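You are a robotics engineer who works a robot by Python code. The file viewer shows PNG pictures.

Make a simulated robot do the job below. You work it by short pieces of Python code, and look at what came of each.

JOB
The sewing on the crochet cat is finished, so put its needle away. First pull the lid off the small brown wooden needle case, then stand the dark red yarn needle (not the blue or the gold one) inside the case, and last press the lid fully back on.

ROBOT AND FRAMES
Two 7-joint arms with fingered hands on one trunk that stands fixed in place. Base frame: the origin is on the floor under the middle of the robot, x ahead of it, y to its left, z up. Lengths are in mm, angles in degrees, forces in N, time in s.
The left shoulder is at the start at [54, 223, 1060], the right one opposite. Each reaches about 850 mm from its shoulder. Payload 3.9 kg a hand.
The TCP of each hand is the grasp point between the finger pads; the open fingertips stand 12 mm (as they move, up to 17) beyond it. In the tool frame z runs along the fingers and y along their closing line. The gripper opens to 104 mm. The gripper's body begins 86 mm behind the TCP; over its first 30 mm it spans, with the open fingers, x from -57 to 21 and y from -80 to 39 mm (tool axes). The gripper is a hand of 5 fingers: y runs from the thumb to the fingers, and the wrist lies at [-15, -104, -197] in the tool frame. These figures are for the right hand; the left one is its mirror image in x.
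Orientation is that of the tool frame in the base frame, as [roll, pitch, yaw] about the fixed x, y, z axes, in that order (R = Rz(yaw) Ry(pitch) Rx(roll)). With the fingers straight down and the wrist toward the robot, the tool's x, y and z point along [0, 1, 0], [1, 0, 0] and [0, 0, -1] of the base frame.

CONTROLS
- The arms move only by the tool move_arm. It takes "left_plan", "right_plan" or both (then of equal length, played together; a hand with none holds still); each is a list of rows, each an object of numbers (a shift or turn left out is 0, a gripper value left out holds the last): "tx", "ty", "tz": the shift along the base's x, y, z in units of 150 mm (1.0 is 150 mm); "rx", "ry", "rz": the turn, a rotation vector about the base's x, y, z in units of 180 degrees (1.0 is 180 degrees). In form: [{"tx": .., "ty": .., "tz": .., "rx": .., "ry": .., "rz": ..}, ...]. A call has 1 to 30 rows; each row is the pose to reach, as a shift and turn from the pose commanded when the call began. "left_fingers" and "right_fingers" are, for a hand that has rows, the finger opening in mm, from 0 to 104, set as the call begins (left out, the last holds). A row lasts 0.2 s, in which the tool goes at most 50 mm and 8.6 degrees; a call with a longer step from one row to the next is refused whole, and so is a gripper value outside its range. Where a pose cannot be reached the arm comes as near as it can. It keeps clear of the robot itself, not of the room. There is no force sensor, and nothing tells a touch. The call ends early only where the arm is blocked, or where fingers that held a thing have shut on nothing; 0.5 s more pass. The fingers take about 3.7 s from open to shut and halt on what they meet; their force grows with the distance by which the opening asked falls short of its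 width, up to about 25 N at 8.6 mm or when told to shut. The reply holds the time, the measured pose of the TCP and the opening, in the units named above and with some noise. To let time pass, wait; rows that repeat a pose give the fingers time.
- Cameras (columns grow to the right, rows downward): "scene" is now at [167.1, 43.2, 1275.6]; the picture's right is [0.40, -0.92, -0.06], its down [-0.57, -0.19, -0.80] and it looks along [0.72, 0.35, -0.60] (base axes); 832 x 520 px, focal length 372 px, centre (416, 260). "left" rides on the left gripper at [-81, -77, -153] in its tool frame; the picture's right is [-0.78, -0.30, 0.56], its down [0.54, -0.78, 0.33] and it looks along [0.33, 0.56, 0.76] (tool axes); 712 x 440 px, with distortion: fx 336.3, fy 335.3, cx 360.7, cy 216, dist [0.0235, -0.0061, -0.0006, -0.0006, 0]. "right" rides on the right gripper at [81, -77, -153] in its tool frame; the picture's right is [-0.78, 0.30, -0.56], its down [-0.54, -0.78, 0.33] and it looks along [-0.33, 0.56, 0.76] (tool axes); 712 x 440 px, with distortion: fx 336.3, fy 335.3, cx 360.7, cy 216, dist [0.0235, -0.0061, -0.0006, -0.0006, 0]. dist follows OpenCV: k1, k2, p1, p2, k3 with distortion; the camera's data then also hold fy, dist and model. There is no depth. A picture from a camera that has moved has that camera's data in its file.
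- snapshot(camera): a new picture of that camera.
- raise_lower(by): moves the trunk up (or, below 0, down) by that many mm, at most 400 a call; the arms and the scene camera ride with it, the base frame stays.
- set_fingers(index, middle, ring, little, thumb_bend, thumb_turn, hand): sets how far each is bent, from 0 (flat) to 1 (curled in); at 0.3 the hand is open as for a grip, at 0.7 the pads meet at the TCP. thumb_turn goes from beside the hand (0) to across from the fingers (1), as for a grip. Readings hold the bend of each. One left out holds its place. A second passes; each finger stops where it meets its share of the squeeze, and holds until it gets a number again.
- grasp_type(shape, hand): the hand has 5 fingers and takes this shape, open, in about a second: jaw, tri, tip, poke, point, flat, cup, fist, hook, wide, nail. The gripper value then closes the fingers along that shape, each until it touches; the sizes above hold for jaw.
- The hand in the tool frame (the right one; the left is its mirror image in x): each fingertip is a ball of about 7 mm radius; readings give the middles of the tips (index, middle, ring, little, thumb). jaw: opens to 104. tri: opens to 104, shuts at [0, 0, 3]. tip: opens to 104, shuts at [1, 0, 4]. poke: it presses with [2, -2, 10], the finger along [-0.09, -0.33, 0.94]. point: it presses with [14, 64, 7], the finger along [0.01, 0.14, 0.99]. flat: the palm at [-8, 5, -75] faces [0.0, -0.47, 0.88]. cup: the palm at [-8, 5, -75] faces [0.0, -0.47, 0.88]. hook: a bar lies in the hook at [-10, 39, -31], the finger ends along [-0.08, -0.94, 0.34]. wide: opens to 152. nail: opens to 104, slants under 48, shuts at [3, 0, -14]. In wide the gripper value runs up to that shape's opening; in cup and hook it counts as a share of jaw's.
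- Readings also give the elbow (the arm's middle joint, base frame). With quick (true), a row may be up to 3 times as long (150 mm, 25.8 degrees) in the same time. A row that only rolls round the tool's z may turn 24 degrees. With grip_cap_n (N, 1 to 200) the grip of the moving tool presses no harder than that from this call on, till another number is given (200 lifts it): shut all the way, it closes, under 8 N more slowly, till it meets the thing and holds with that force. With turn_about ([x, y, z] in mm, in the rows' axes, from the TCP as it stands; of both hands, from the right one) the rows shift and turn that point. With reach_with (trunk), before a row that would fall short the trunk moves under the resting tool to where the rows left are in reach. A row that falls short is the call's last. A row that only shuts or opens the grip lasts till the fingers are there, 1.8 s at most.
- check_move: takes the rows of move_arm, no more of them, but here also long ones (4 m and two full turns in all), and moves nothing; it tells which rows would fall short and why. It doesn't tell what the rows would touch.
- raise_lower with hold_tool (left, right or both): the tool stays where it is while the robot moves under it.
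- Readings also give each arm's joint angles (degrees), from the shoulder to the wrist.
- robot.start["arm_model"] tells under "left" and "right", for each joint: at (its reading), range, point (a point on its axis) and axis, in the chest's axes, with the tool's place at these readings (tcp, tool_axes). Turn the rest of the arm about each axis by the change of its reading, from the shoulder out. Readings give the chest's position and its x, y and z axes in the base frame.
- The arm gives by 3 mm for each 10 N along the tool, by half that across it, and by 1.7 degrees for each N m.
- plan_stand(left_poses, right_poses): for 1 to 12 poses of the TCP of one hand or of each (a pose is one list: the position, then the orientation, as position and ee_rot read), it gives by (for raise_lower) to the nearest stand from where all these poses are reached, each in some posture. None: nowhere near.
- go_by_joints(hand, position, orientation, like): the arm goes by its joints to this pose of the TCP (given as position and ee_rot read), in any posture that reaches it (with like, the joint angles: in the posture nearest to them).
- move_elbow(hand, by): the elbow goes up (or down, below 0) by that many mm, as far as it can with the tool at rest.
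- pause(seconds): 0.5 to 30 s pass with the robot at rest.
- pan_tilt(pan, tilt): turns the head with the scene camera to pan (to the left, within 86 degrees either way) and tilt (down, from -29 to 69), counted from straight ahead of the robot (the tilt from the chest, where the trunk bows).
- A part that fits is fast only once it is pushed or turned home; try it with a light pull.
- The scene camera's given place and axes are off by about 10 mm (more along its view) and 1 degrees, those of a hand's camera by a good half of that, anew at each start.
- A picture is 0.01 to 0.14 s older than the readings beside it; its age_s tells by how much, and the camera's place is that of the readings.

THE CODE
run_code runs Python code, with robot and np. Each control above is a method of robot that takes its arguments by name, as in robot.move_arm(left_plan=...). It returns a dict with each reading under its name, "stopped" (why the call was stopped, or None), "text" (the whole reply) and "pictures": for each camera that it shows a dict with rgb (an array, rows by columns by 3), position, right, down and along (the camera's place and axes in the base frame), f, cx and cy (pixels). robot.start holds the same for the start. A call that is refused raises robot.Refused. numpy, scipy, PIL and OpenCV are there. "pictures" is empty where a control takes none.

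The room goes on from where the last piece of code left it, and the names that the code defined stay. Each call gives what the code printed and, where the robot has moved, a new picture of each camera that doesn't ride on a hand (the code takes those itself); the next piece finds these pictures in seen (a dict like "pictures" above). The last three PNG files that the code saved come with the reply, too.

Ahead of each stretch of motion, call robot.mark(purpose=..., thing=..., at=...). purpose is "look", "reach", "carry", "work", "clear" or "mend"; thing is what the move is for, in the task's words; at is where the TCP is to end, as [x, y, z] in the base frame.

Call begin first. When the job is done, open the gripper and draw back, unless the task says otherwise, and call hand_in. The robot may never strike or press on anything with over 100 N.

Request:
begin()

```text
The code runs in /workdir/runs/start0.
t: 0.0
left_position: [394.1, 314.0, 1043.5]
left_ee_rot: [-179.9, 0.1, 90.1]
left_width: 103.7
left_shape: jaw
left_bend: [0.3, 0.3, 0.3, 0.3, 0.3, 0.97]
left_fingertips: [[-6.0, 57.8, 3.2], [10.6, 59.3, 3.5], [28.0, 60.2, 0.2], [43.3, 56.8, -19.3], [0.5, -58.6, 1.7]]
left_joint angles: [76.6, 63.6, -18.3, 127.6, 80.1, -115.1, 46.6]
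left_elbow: [202.5, 513.9, 1020.5]
right_position: [580.7, -134.3, 1066.9]
right_ee_rot: [-179.9, 0.0, 90.0]
right_width: 104.0
right_shape: jaw
right_bend: [0.3, 0.3, 0.3, 0.3, 0.3, 0.97]
right_fingertips: [[6.0, 58.1, 2.9], [-11.2, 59.0, 3.8], [-28.0, 59.6, 0.3], [-43.0, 56.9, -19.2], [0.5, -59.9, 2.1]]
right_joint angles: [105.4, 29.7, -60.7, 90.1, -116.8, 101.7, -129.2]
right_elbow: [345.0, -371.9, 1103.1]
trunk travel left (down, up): [-183.0, 209.0]
chest position: [16.7, 0.1, 1065.1]
chest axes: [[0.9876, 0.0002, -0.1568], [-0.0004, 1.0, -0.0009], [0.1568, 0.001, 0.9876]]
head pan, tilt: [23.7, 28.7]
at 0 s; pictures: scene
```

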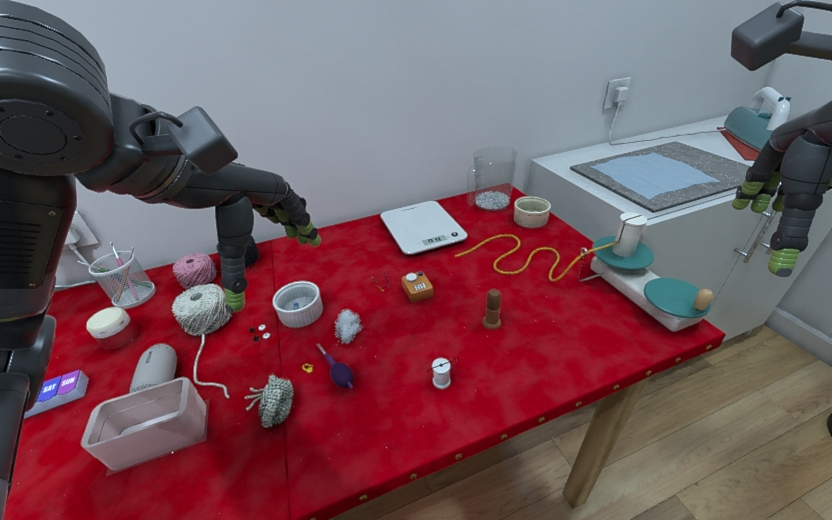

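```python
from PIL import Image
import cv2, json
print(robot.start.keys())
print(robot.start['arm_model'])
P0=robot.start['pictures']
for k,v in P0.items():
    print(k,{a:b for a,b in v.items() if a!='rgb'})
def crop(p,x0,y0,x1,y1,s,name):
    im=Image.fromarray(p['rgb'] if isinstance(p,dict) else p).crop((x0,y0,x1,y1)).resize((int((x1-x0)*s),int((y1-y0)*s)),Image.BICUBIC); im.save(name)
crop(P0['scene'],280,230,560,420,5,'a.png')
L0=robot.snapshot(camera='left')['pictures']['left']
R0=robot.snapshot(camera='right')['pictures']['right']
print({a:b for a,b in L0.items() if a!='rgb'})
crop(L0,0,0,712,440,2,'l.png');crop(R0,0,0,712,440,2,'r.png')
```

```text
dict_keys(['stopped', 'text', 't', 'left_position', 'left_ee_rot', 'left_width', 'left_shape', 'left_bend', 'left_fingertips', 'left_joint angles', 'left_elbow', 'right_position', 'right_ee_rot', 'right_width', 'right_shape', 'right_bend', 'right_fingertips', 'right_joint angles', 'right_elbow', 'trunk travel left (down, up)', 'chest position', 'chest axes', 'head pan, tilt', 'pictures', 'arm_model'])
{'left': {'at': [76.6, 63.64, -18.32, 127.61, 80.11, -115.13, 46.58], 'range': [[-66.0, 170.0], [-23.0, 147.0], [-147.0, 147.0], [2.0, 144.0], [-164.0, 164.0], [-115.0, 115.0], [-172.0, 172.0]], 'point': [[38.0, 152.5, 0.5], [38.0, 222.1, 0.6], [80.4, 310.1, -9.3], [189.4, 512.8, -15.4], [214.5, 461.6, 65.3], [240.5, 326.3, 217.9], [280.1, 326.4, 179.8]], 'axis': [[0.0001, -1.0, -0.0009], [0.2301, -0.0009, 0.9732], [-0.432, -0.8961, 0.1013], [0.7555, -0.421, -0.5019], [-0.1265, 0.658, -0.7423], [-0.5035, -0.6873, -0.5235], [-0.7201, -0.001, 0.6939]], 'slides': [False, False, False, False, False, False, False], 'tcp': [374.7, 311.5, 39.6], 'tool_axes': [[-0.0007, 1.0, 0.0008], [0.9875, 0.0006, 0.1575], [0.1575, 0.0009, -0.9875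]]}, 'right': {'at': [105.38, 29.69, -60.72, 90.11, -116.78, 101.66, -129.25], 'range': [[-66.0, 170.0], [-23.0, 147.0], [-147.0, 147.0], [2.0, 144.0], [-164.0, 164.0], [-115.0, 115.0], [-172.0, 172.0]], 'point': [[38.0, -154.5, 0.3], [38.0, -224.0, 0.2], [120.3, -272.7, 22.9], [318.0, -371.2, 87.8], [362.3, -307.7, 149.2], [420.7, -151.8, 269.9], [460.3, -151.8, 231.7]], 'axis': [[0.0001, -1.0, -0.0009], [0.267, 0.0009, -0.9637], [0.8372, -0.4954, 0.2315], [-0.4663, -0.4257, 0.7755], [0.2841, 0.7581, 0.587], [-0.5378, 0.6328, -0.557], [0.7199, 0.0009, -0.694]], 'slides': [False, False, False, False, False, False, False], 'tcp': [554.9, -136.6, 91.6], 'tool_axes': [[-0.0005, 1.0, 0.0008], [0.9876, 0.0003, 0.1573], [0.1573, 0.0009, -0.9876]]}}
scene {'position': array([ 167.1,   43.2, 1275.6]), 'right': array([ 0.3981, -0.9152, -0.0623]), 'down': array([-0.5716, -0.1944, -0.7972]), 'along': array([ 0.7175,  0.353 , -0.6005]), 'f': 372.0, 'cx': 416.0, 'cy': 260.0, 'age_s': 0.041}
right {'position': array([ 504.2,  -52.1, 1220.2]), 'right': array([ 0.2976, -0.7751,  0.5573]), 'down': array([-0.7769, -0.5359, -0.3307]), 'along': array([ 0.5549, -0.3346, -0.7616]), 'f': 336.3, 'cx': 360.7, 'cy': 216.0, 'fy': 335.3, 'dist': array([ 0.0235, -0.0061, -0.0006, -0.0006,  0.    ]), 'model': 'radial', 'age_s': 0.036}
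left {'position': array([ 318. ,  233.1, 1197.3]), 'right': array([-0.2969, -0.7768, -0.5554]), 'down': array([-0.778 ,  0.5341, -0.331 ]), 'along': array([ 0.5538,  0.3338, -0.7628]), 'f': 336.3, 'cx': 360.7, 'cy': 216.0, 'fy': 335.3, 'dist': array([ 0.0235, -0.0061, -0.0006, -0.0006,  0.    ]), 'model': 'radial', 'age_s': 0.036}
{'position': array([ 318. ,  233.1, 1197.3]), 'right': array([-0.2969, -0.7768, -0.5554]), 'down': array([-0.778 ,  0.5341, -0.331 ]), 'along': array([ 0.5538,  0.3338, -0.7628]), 'f': 336.3, 'cx': 360.7, 'cy': 216.0, 'fy': 335.3, 'dist': array([ 0.0235, -0.0061, -0.0006, -0.0006,  0.    ]), 'model': 'radial', 'age_s': 0.036}
at 0 s; pictures: a.png, l.png, r.png
```

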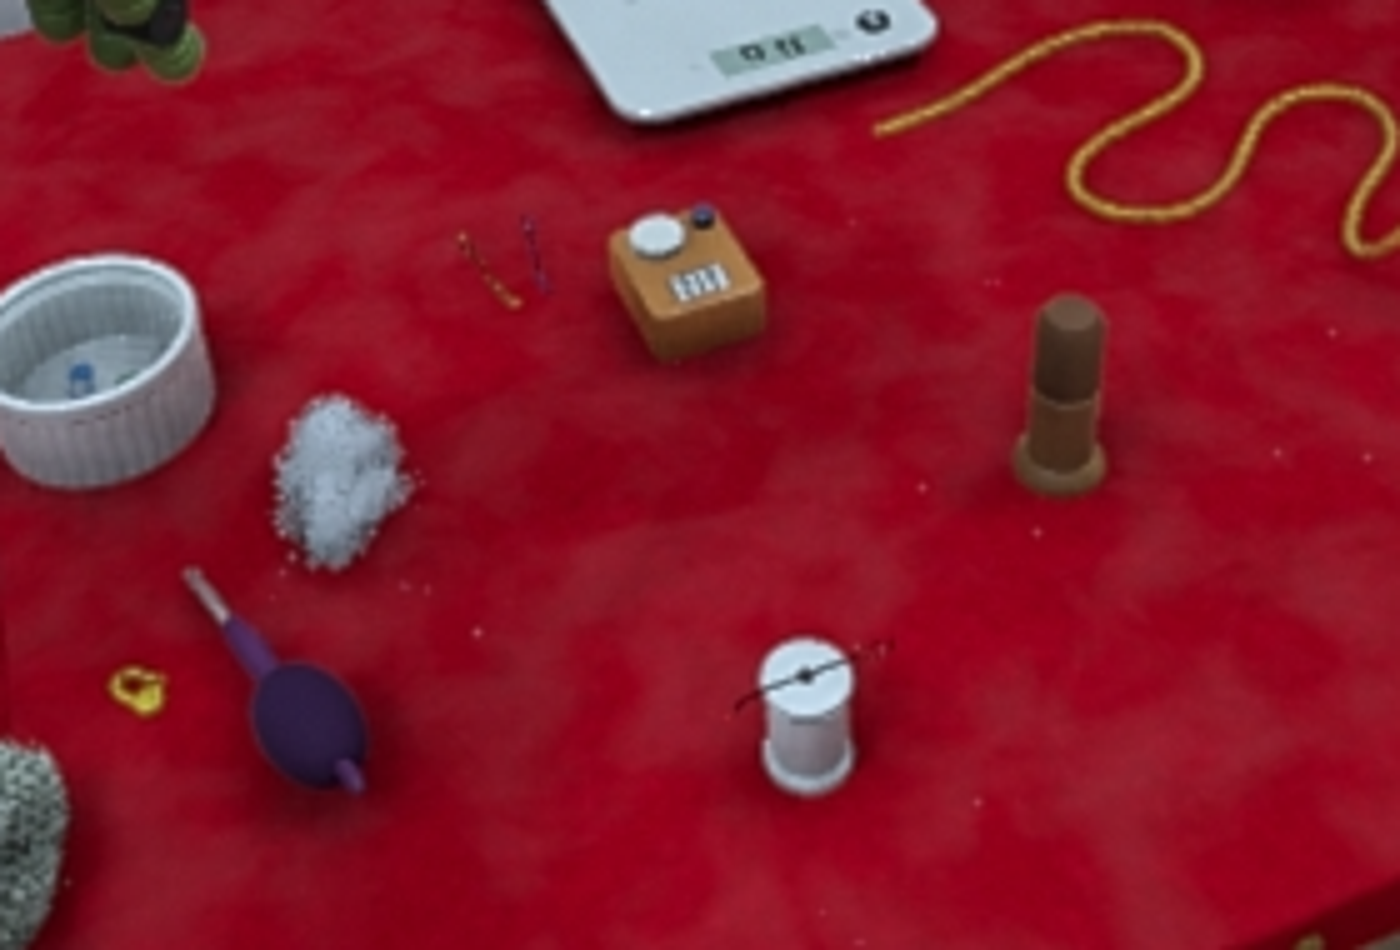

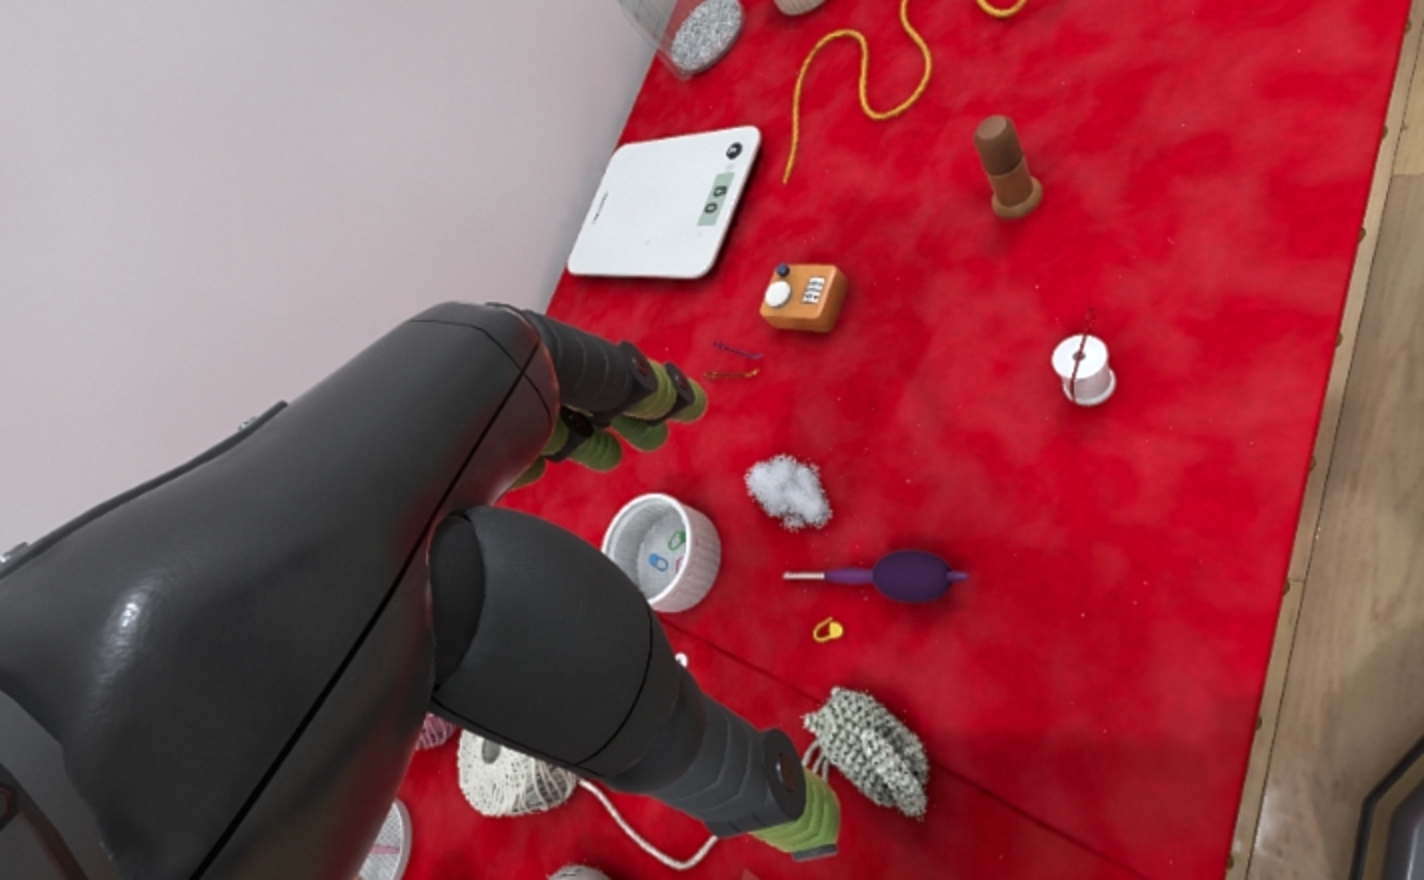

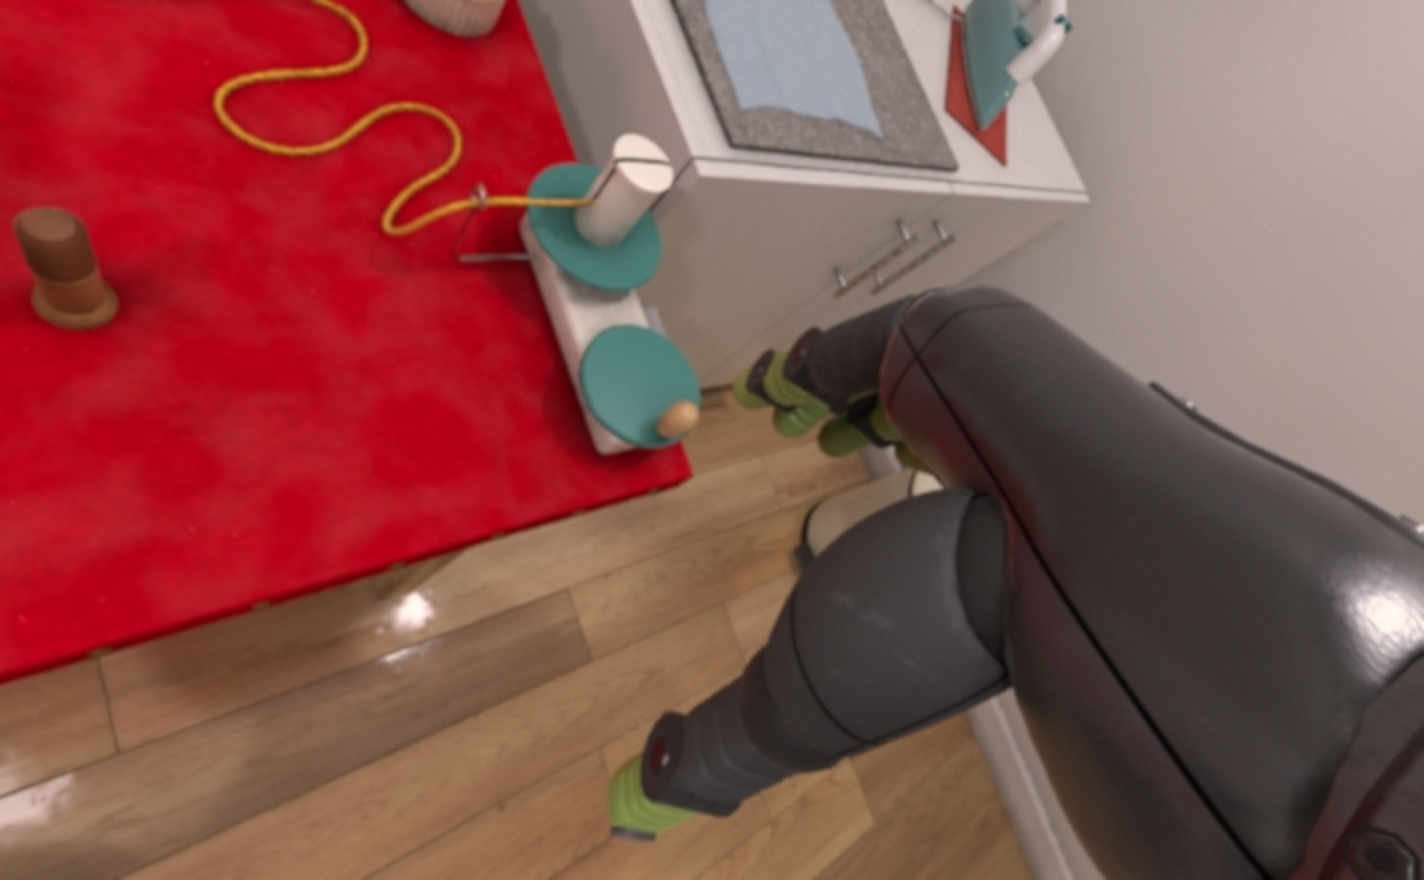

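```python
def snap(cam,n=1):
    ps=[robot.snapshot(camera=cam)['pictures'][cam] for _ in range(n)]
    p=dict(ps[-1]); p['rgb']=np.clip(np.mean([q['rgb'].astype(float) for q in ps],0)+.5,0,255).astype(np.uint8)
    for k in ('position','right','down','along'): p[k]=np.mean([np.array(q[k],float) for q in ps],0)
    return p
S0=snap('scene',6);L0=snap('left',6);R0=snap('right',6)
from PIL import ImageDraw
def cropg(p,x0,y0,x1,y1,s,step=10,pts=(),gam=1.0):
    a=p['rgb'] if isinstance(p,dict) else p
    if gam!=1.0: a=(255*(a/255.)**gam).astype(np.uint8)
    im=Image.fromarray(a).crop((x0,y0,x1,y1)).resize((int((x1-x0)*s),int((y1-y0)*s)),Image.BICUBIC)
    d=ImageDraw.Draw(im)
    if step:
        for x in range(-(-x0//step)*step,x1,step):
            X=(x-x0+.5)*s; d.line([(X,0),(X,8)],fill=(255,255,0)); d.text((X+2,8),str(x),fill=(255,255,0))
        for y in range(-(-y0//step)*step,y1,step):
            Y=(y-y0+.5)*s; d.line([(0,Y),(8,Y)],fill=(255,255,0)); d.text((10,Y-4),str(y),fill=(255,255,0))
    for q in pts:
        X=(q[0]-x0+.5)*s;Y=(q[1]-y0+.5)*s; d.ellipse([X-1.5,Y-1.5,X+1.5,Y+1.5],fill=(0,255,255))
    return im
def side(ims,name):
    W=sum(i.width for i in ims);H=max(i.height for i in ims)
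    o=Image.new('RGB',(W,H));x=0
    for i in ims:o.paste(i,(x,0));x+=i.width
    o.save(name)
side([cropg(S0,470,280,515,340,11),cropg(L0,480,50,530,115,11),cropg(R0,0,95,70,170,9)],'a.png')
side([cropg(S0,415,345,470,400,14),cropg(L0,515,148,570,208,14)],'b.png')
side([cropg(S0,360,262,400,302,14),cropg(L0,345,160,390,200,14)],'c.png')
```

```text
at 0 s; pictures: a.png, b.png, c.png
```

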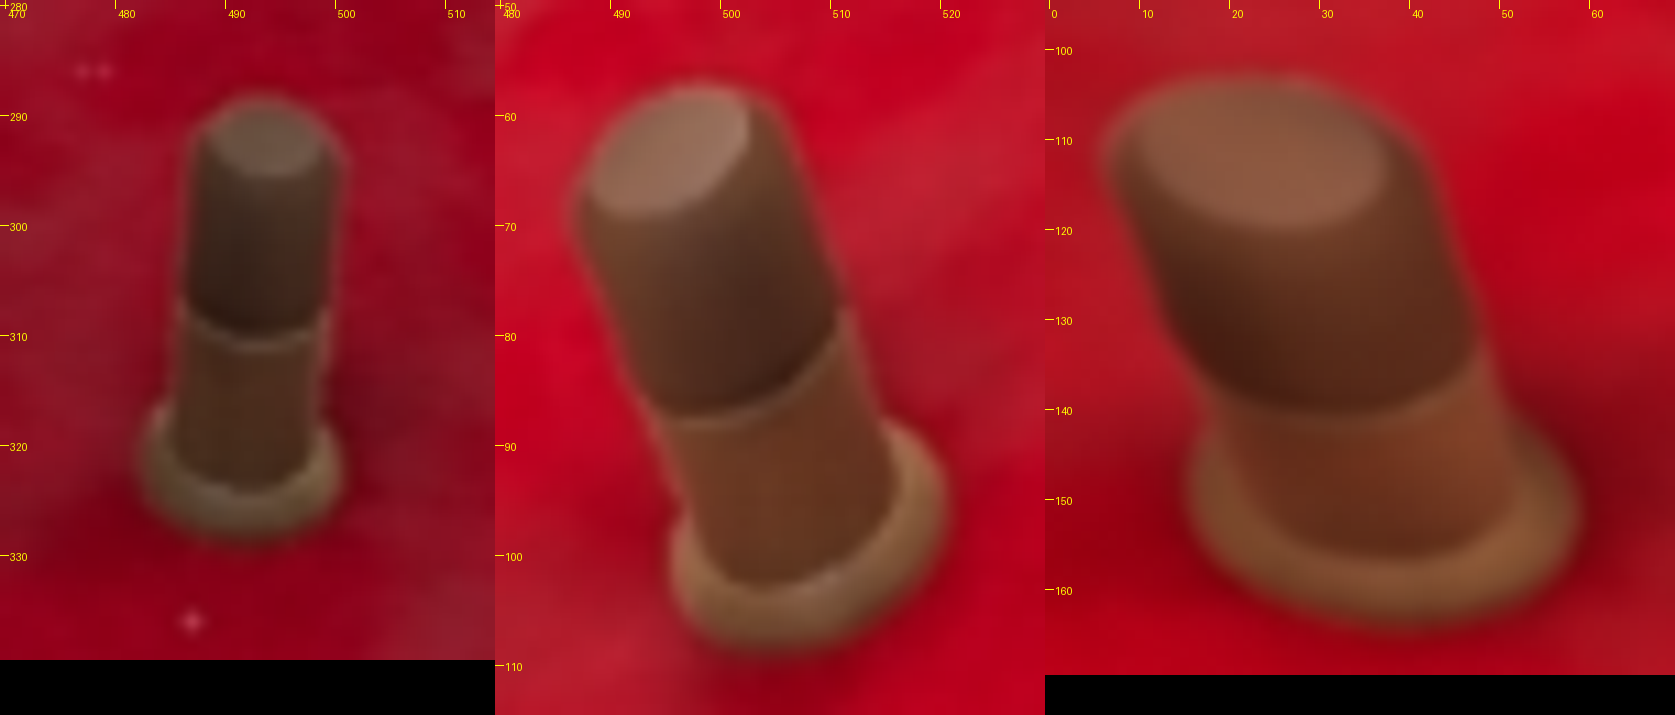

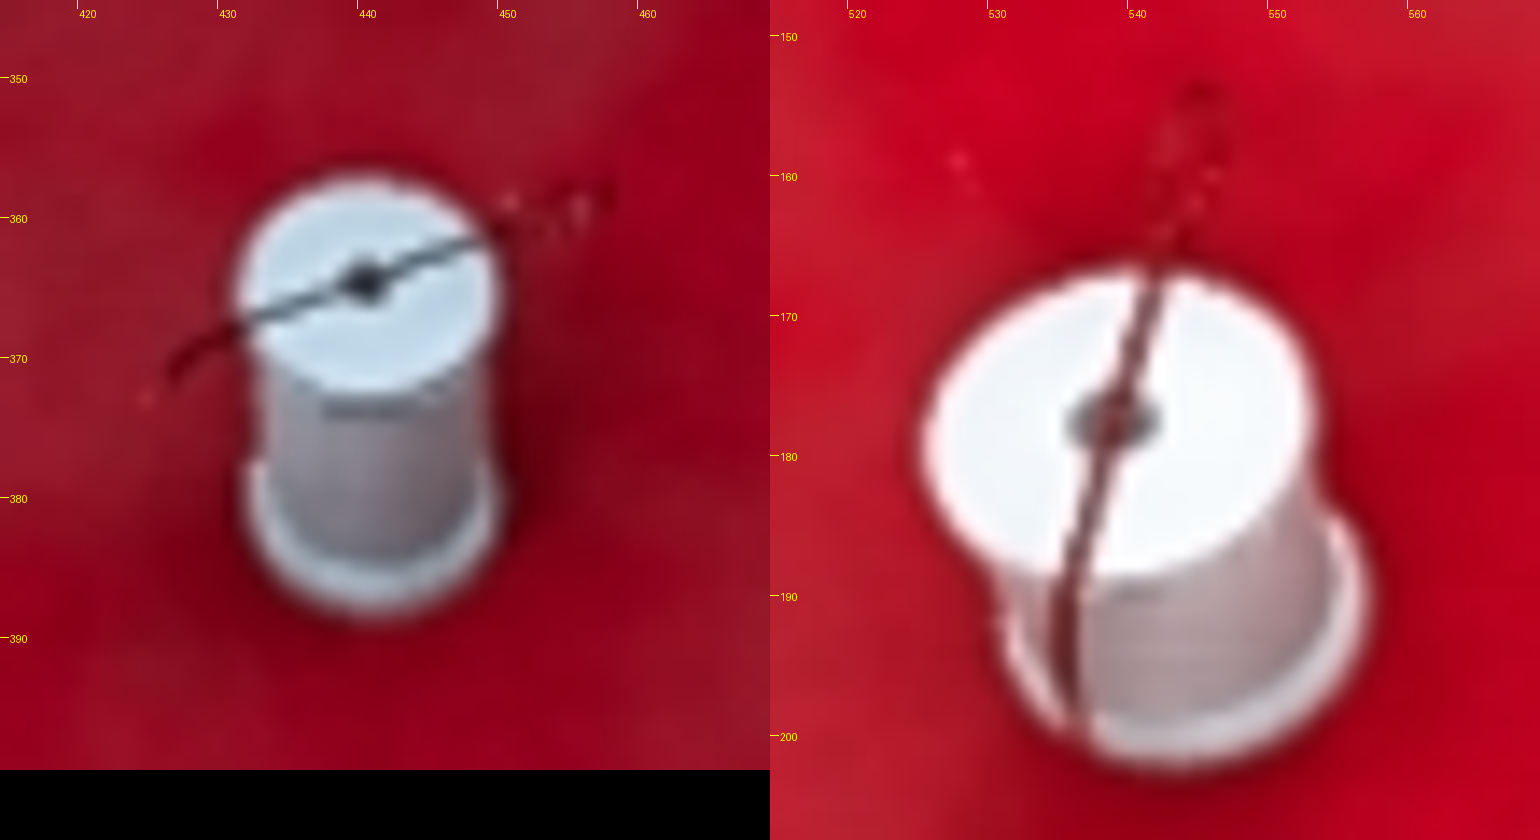

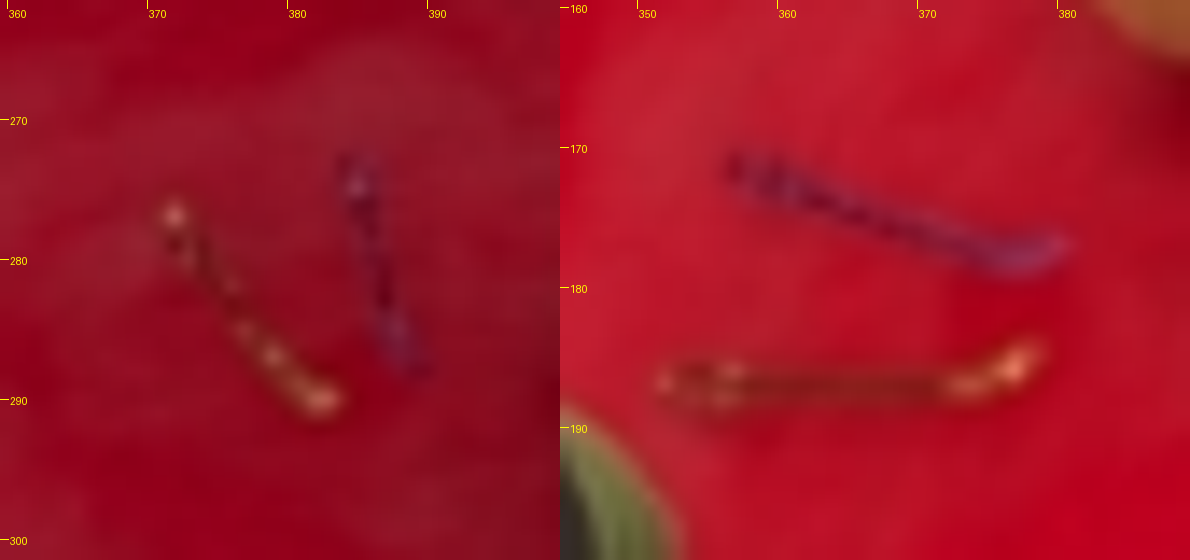

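```python
from scipy.spatial.transform import Rotation as Rot
from scipy.optimize import least_squares
np.set_printoptions(precision=2,suppress=True,linewidth=160)
def Kof(p): return np.array([[p['f'],0,p['cx']],[0,p.get('fy',p['f']),p['cy']],[0,0,1.]])
def Rc(p):
    M=np.array([p['right'],p['down'],p['along']],float).T
    u,s,vt=np.linalg.svd(M); return u@vt
def ray(p,uv):
    d=np.array(p.get('dist',np.zeros(5)),float)
    n=cv2.undistortPoints(np.array([[uv]],float),Kof(p),d)[0,0]
    v=Rc(p)@np.array([n[0],n[1],1.]); return np.array(p['position'],float),v/np.linalg.norm(v)
def proj(p,X):
    X=np.atleast_2d(np.array(X,float)); c=(X-np.array(p['position']))@Rc(p)
    d=np.array(p.get('dist',np.zeros(5)),float)
    return cv2.projectPoints(c,np.zeros(3),np.zeros(3),Kof(p),d)[0][:,0]
def tri(obs):
    A=np.zeros((3,3));b=np.zeros(3);rs=[ray(p,uv) for p,uv in obs]
    for o,v in rs:
        M=np.eye(3)-np.outer(v,v);A+=M;b+=M@o
    X=np.linalg.solve(A,b)
    return X,[round(float(np.linalg.norm(np.cross(X-o,v))),1) for o,v in rs]
def onz(p,uv,z):
    o,v=ray(p,uv); return o+v*(z-o[2])/v[2]
print('lid top',tri([(S0,(493.6,292)),(L0,(495.5,63)),(R0,(23.7,111.7))]))
print('lid top LR',tri([(L0,(495.5,63)),(R0,(23.7,111.7))]))
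print('lid top SL',tri([(S0,(493.6,292)),(L0,(495.5,63))]))
print('base',tri([(S0,(491.3,321.8)),(L0,(508,98)),(R0,(37,151))]))
print('spool top',tri([(S0,(440.6,364.8)),(L0,(539,177.7))]))
print('spool bot',tri([(S0,(441,380.5)),(L0,(544,191.5))]))
print('eye',tri([(S0,(458,358)),(L0,(545.6,153.6))]))
print('tip',tri([(S0,(425,373)),(L0,(536.3,201))]))
print('gold',tri([(S0,(382.5,290)),(L0,(377,185.7))]),tri([(S0,(372,277)),(L0,(352,186.7))]))
print('yarn end',tri([(S0,(455.5,255.5)),(L0,(392.5,90.5))]))
crop(S0,416,130,832,400,4,'a.png');crop(L0,300,0,712,260,4,'b.png');crop(R0,0,0,400,260,4,'c.png')
```

```text
lid top (array([665.15, 138.55, 827.37]), [2.9, 2.1, 1.5])
lid top LR (array([664.8 , 137.83, 830.58]), [0.4, 0.4])
lid top SL (array([662.74, 138.22, 828.84]), [2.4, 2.4])
base (array([664.89, 138.43, 751.33]), [2.5, 2.1, 0.7])
spool top (array([507.58, 180.33, 794.79]), [2.3, 2.3])
spool bot (array([507.28, 180.54, 754.15]), [2.2, 2.2])
eye (array([528.87, 158.86, 796.2 ]), [2.6, 2.6])
tip (array([485.09, 197.69, 793.72]), [1.9, 1.9])
gold (array([679.63, 380.83, 745.22]), [0.9, 0.9]) (array([718.36, 429.31, 738.19]), [1.0, 1.0])
yarn end (array([852.62, 273.61, 742.64]), [1.0, 1.0])
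at 0 s; pictures: a.png, b.png, c.png
```

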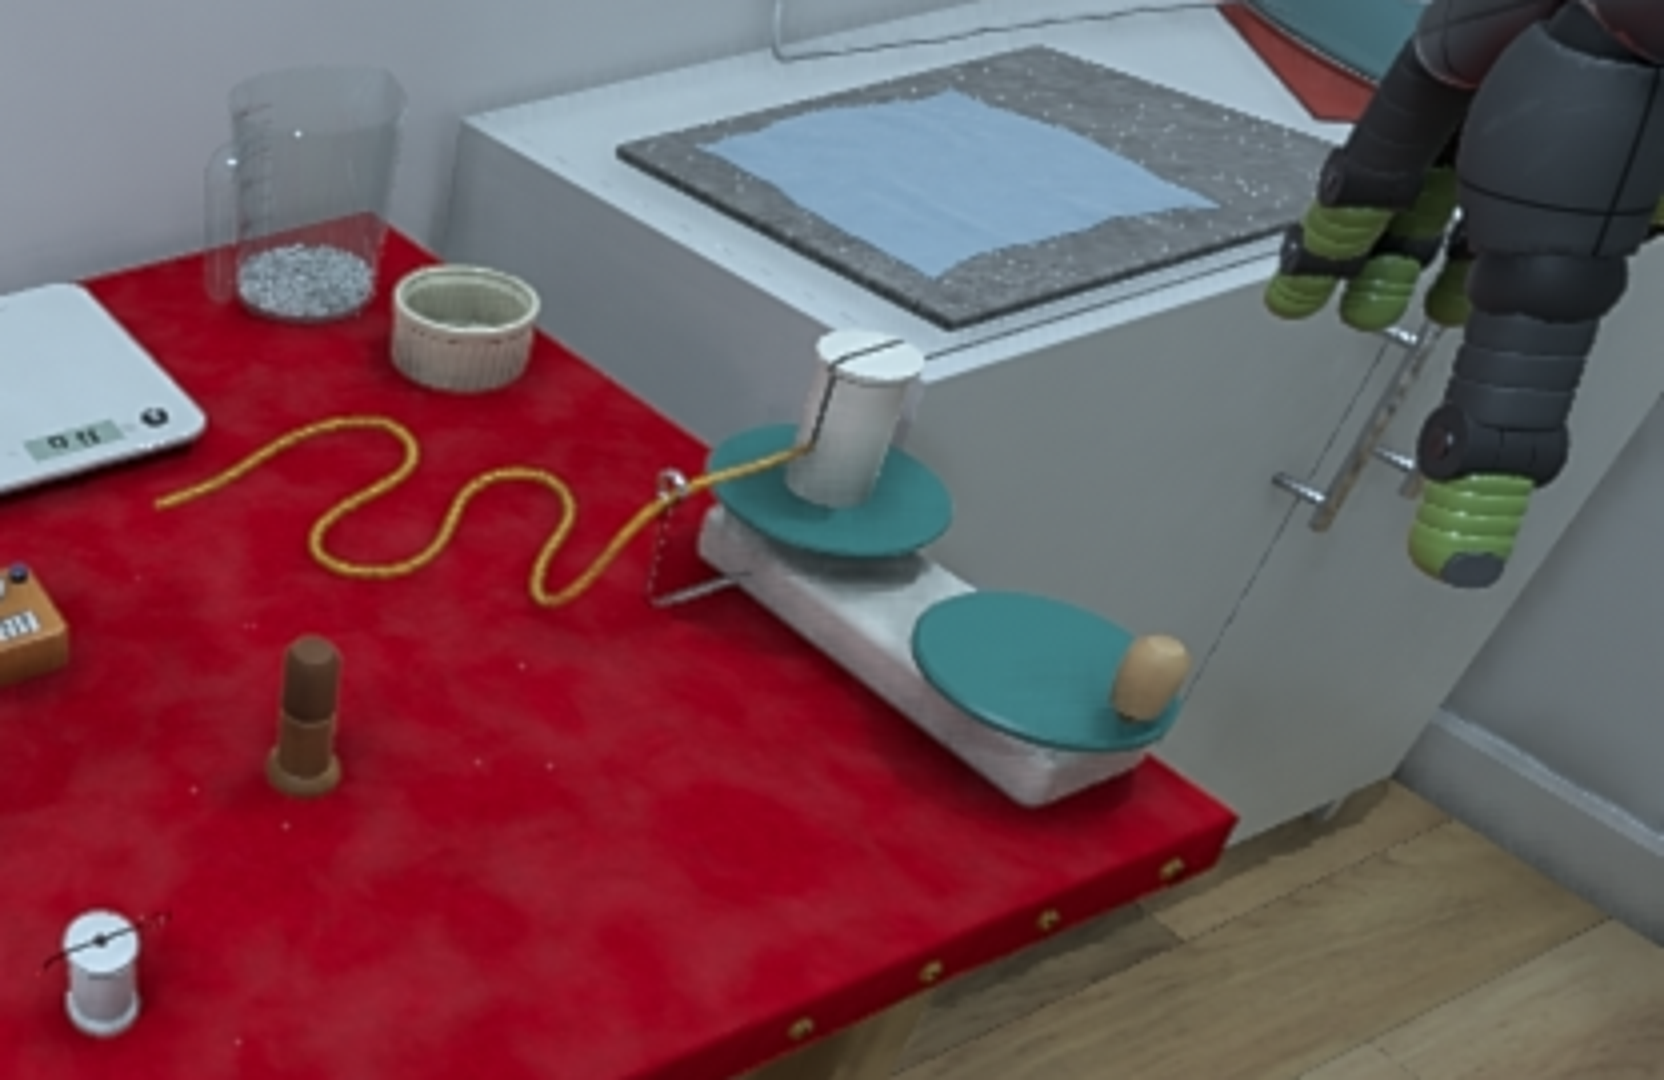

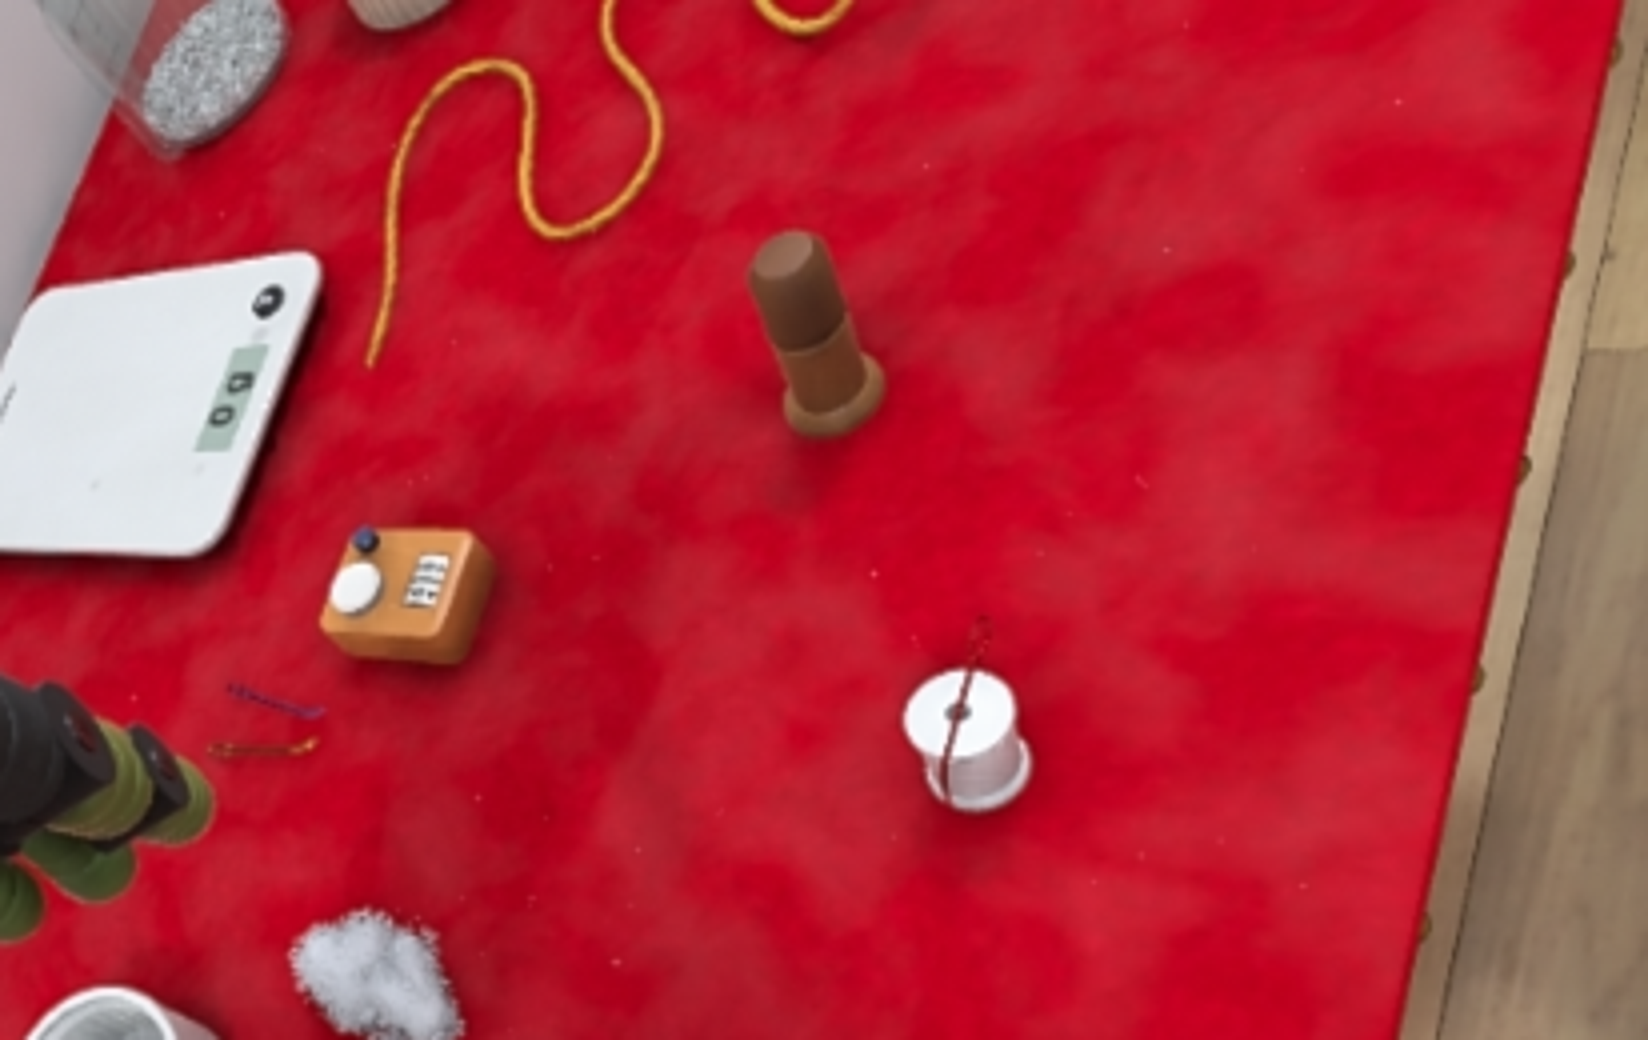

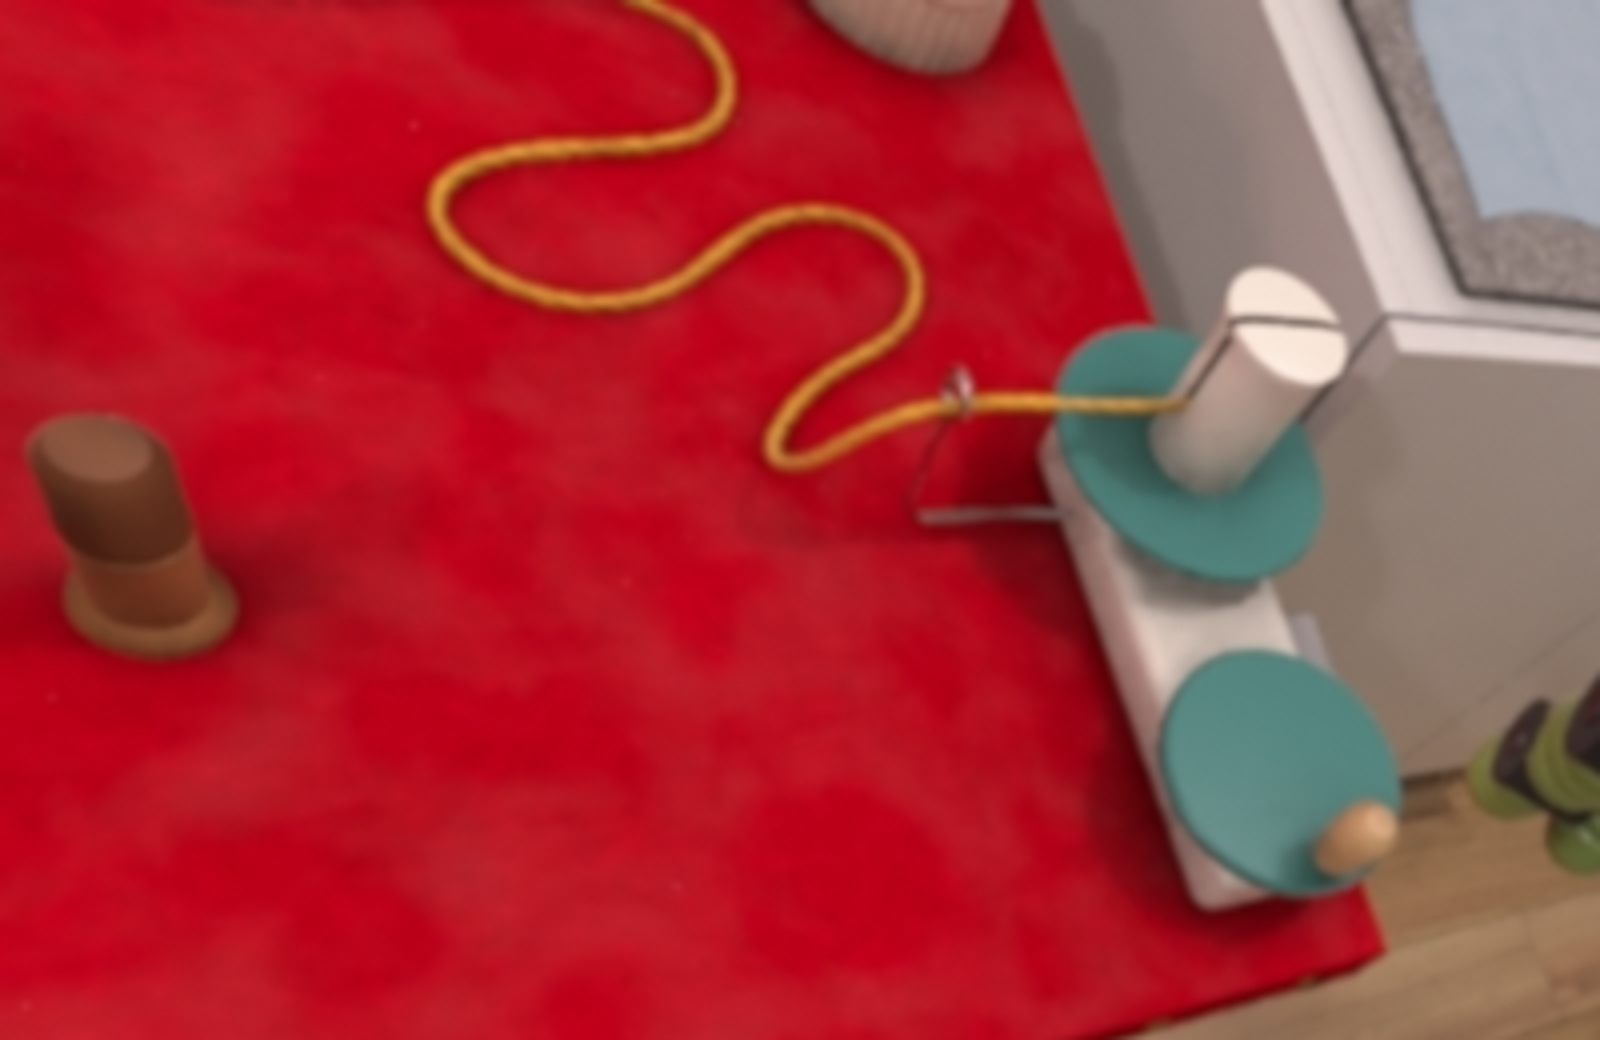

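```python
from scipy import ndimage as ndi
CAL={'scene':np.zeros(6),'left':np.zeros(6),'right':np.zeros(6)}; ZT=750.
S0['cam']='scene';L0['cam']='left';R0['cam']='right'
_snap=snap
def snap(cam,n=4):
    rs=[robot.snapshot(camera=cam) for _ in range(n)]
    ps=[r['pictures'][cam] for r in rs]
    p=dict(ps[-1]); f=np.mean([q['rgb'].astype(np.float32) for q in ps],0); p['flt']=f; p['rgb']=np.clip(f+.5,0,255).astype(np.uint8)
    for k in ('position','right','down','along'): p[k]=np.mean([np.array(q[k],float) for q in ps],0)
    p['cam']=cam; p['rd']=[{k:v for k,v in r.items() if k not in('pictures','text')} for r in rs]
    return p
def C(p,cal=None):
    c=(cal or CAL)[p['cam']]; R=Rc(p); q=dict(p)
    q['position']=np.array(p['position'])+R@c[:3]; R2=R@Rot.from_rotvec(np.radians(c[3:])).as_matrix()
    q['right'],q['down'],q['along']=R2.T; return q
def rays(p,uv):
    d=np.array(p.get('dist',np.zeros(5)),float)
    n=cv2.undistortPoints(np.array(uv,float).reshape(-1,1,2),Kof(p),d)[:,0]
    v=np.c_[n,np.ones(len(n))]@Rc(p).T; return np.array(p['position']),v/np.linalg.norm(v,axis=1)[:,None]
def onzs(p,uv,z):
    o,v=rays(p,uv); return o+v*((z-o[2])/v[:,2])[:,None]
GX=np.arange(250,1000,1.);GY=np.arange(-250,650,1.)
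def rect(p,z):
    X,Y=np.meshgrid(GX,GY,indexing='ij');P=np.c_[X.ravel(),Y.ravel(),np.full(X.size,z)]
    c=(P-p['position'])@Rc(p); ok=c[:,2]>20; x=c[:,0]/np.maximum(c[:,2],20);y=c[:,1]/np.maximum(c[:,2],20)
    k1,k2,p1,p2,_=p.get('dist',np.zeros(5)); r2=x*x+y*y; ok&=r2<2.2; s=1+k1*r2+k2*r2*r2
    u=(x*s+2*p1*x*y+p2*(r2+2*x*x))*p['f']+p['cx'];v=(y*s+p1*(r2+2*y*y)+2*p2*x*y)*p.get('fy',p['f'])+p['cy']
    u[~ok]=-99;v[~ok]=-99
    im=cv2.remap(p.get('flt',p['rgb'].astype(np.float32)),u.reshape(X.shape).astype(np.float32),v.reshape(X.shape).astype(np.float32),cv2.INTER_CUBIC)
    return im
ims=[rect(C(p),ZT) for p in (S0,L0,R0)]
side([Image.fromarray(np.clip(i,0,255).astype(np.uint8)[::-1,::-1]).resize((630,525)) for i in ims],'a.png')
t=snap('scene',1);print(t['rd'])
def feat(im):
    r,g,b=im[...,0],im[...,1],im[...,2]
    m=(r>60)&(g<0.33*r)&(b<0.42*r)&(b>g*0.9)
    m=ndi.binary_erosion(ndi.binary_closing(m,iterations=2),iterations=6)
    f=(g+b)/(r+10); w=m.astype(float)
    f=ndi.gaussian_filter(f*w,1.5)/(ndi.gaussian_filter(w,1.5)+1e-6)-ndi.gaussian_filter(f*w,10)/(ndi.gaussian_filter(w,10)+1e-6)
    return (f*w).astype(np.float32),m
side([Image.fromarray(np.clip(128+feat(i)[0]*1500,0,255).astype(np.uint8)[::-1,::-1]).resize((630,525)) for i in ims],'b.png')
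```

```text
[{'stopped': None, 'taken': ''}]
at 0 s; pictures: a.png, b.png
```

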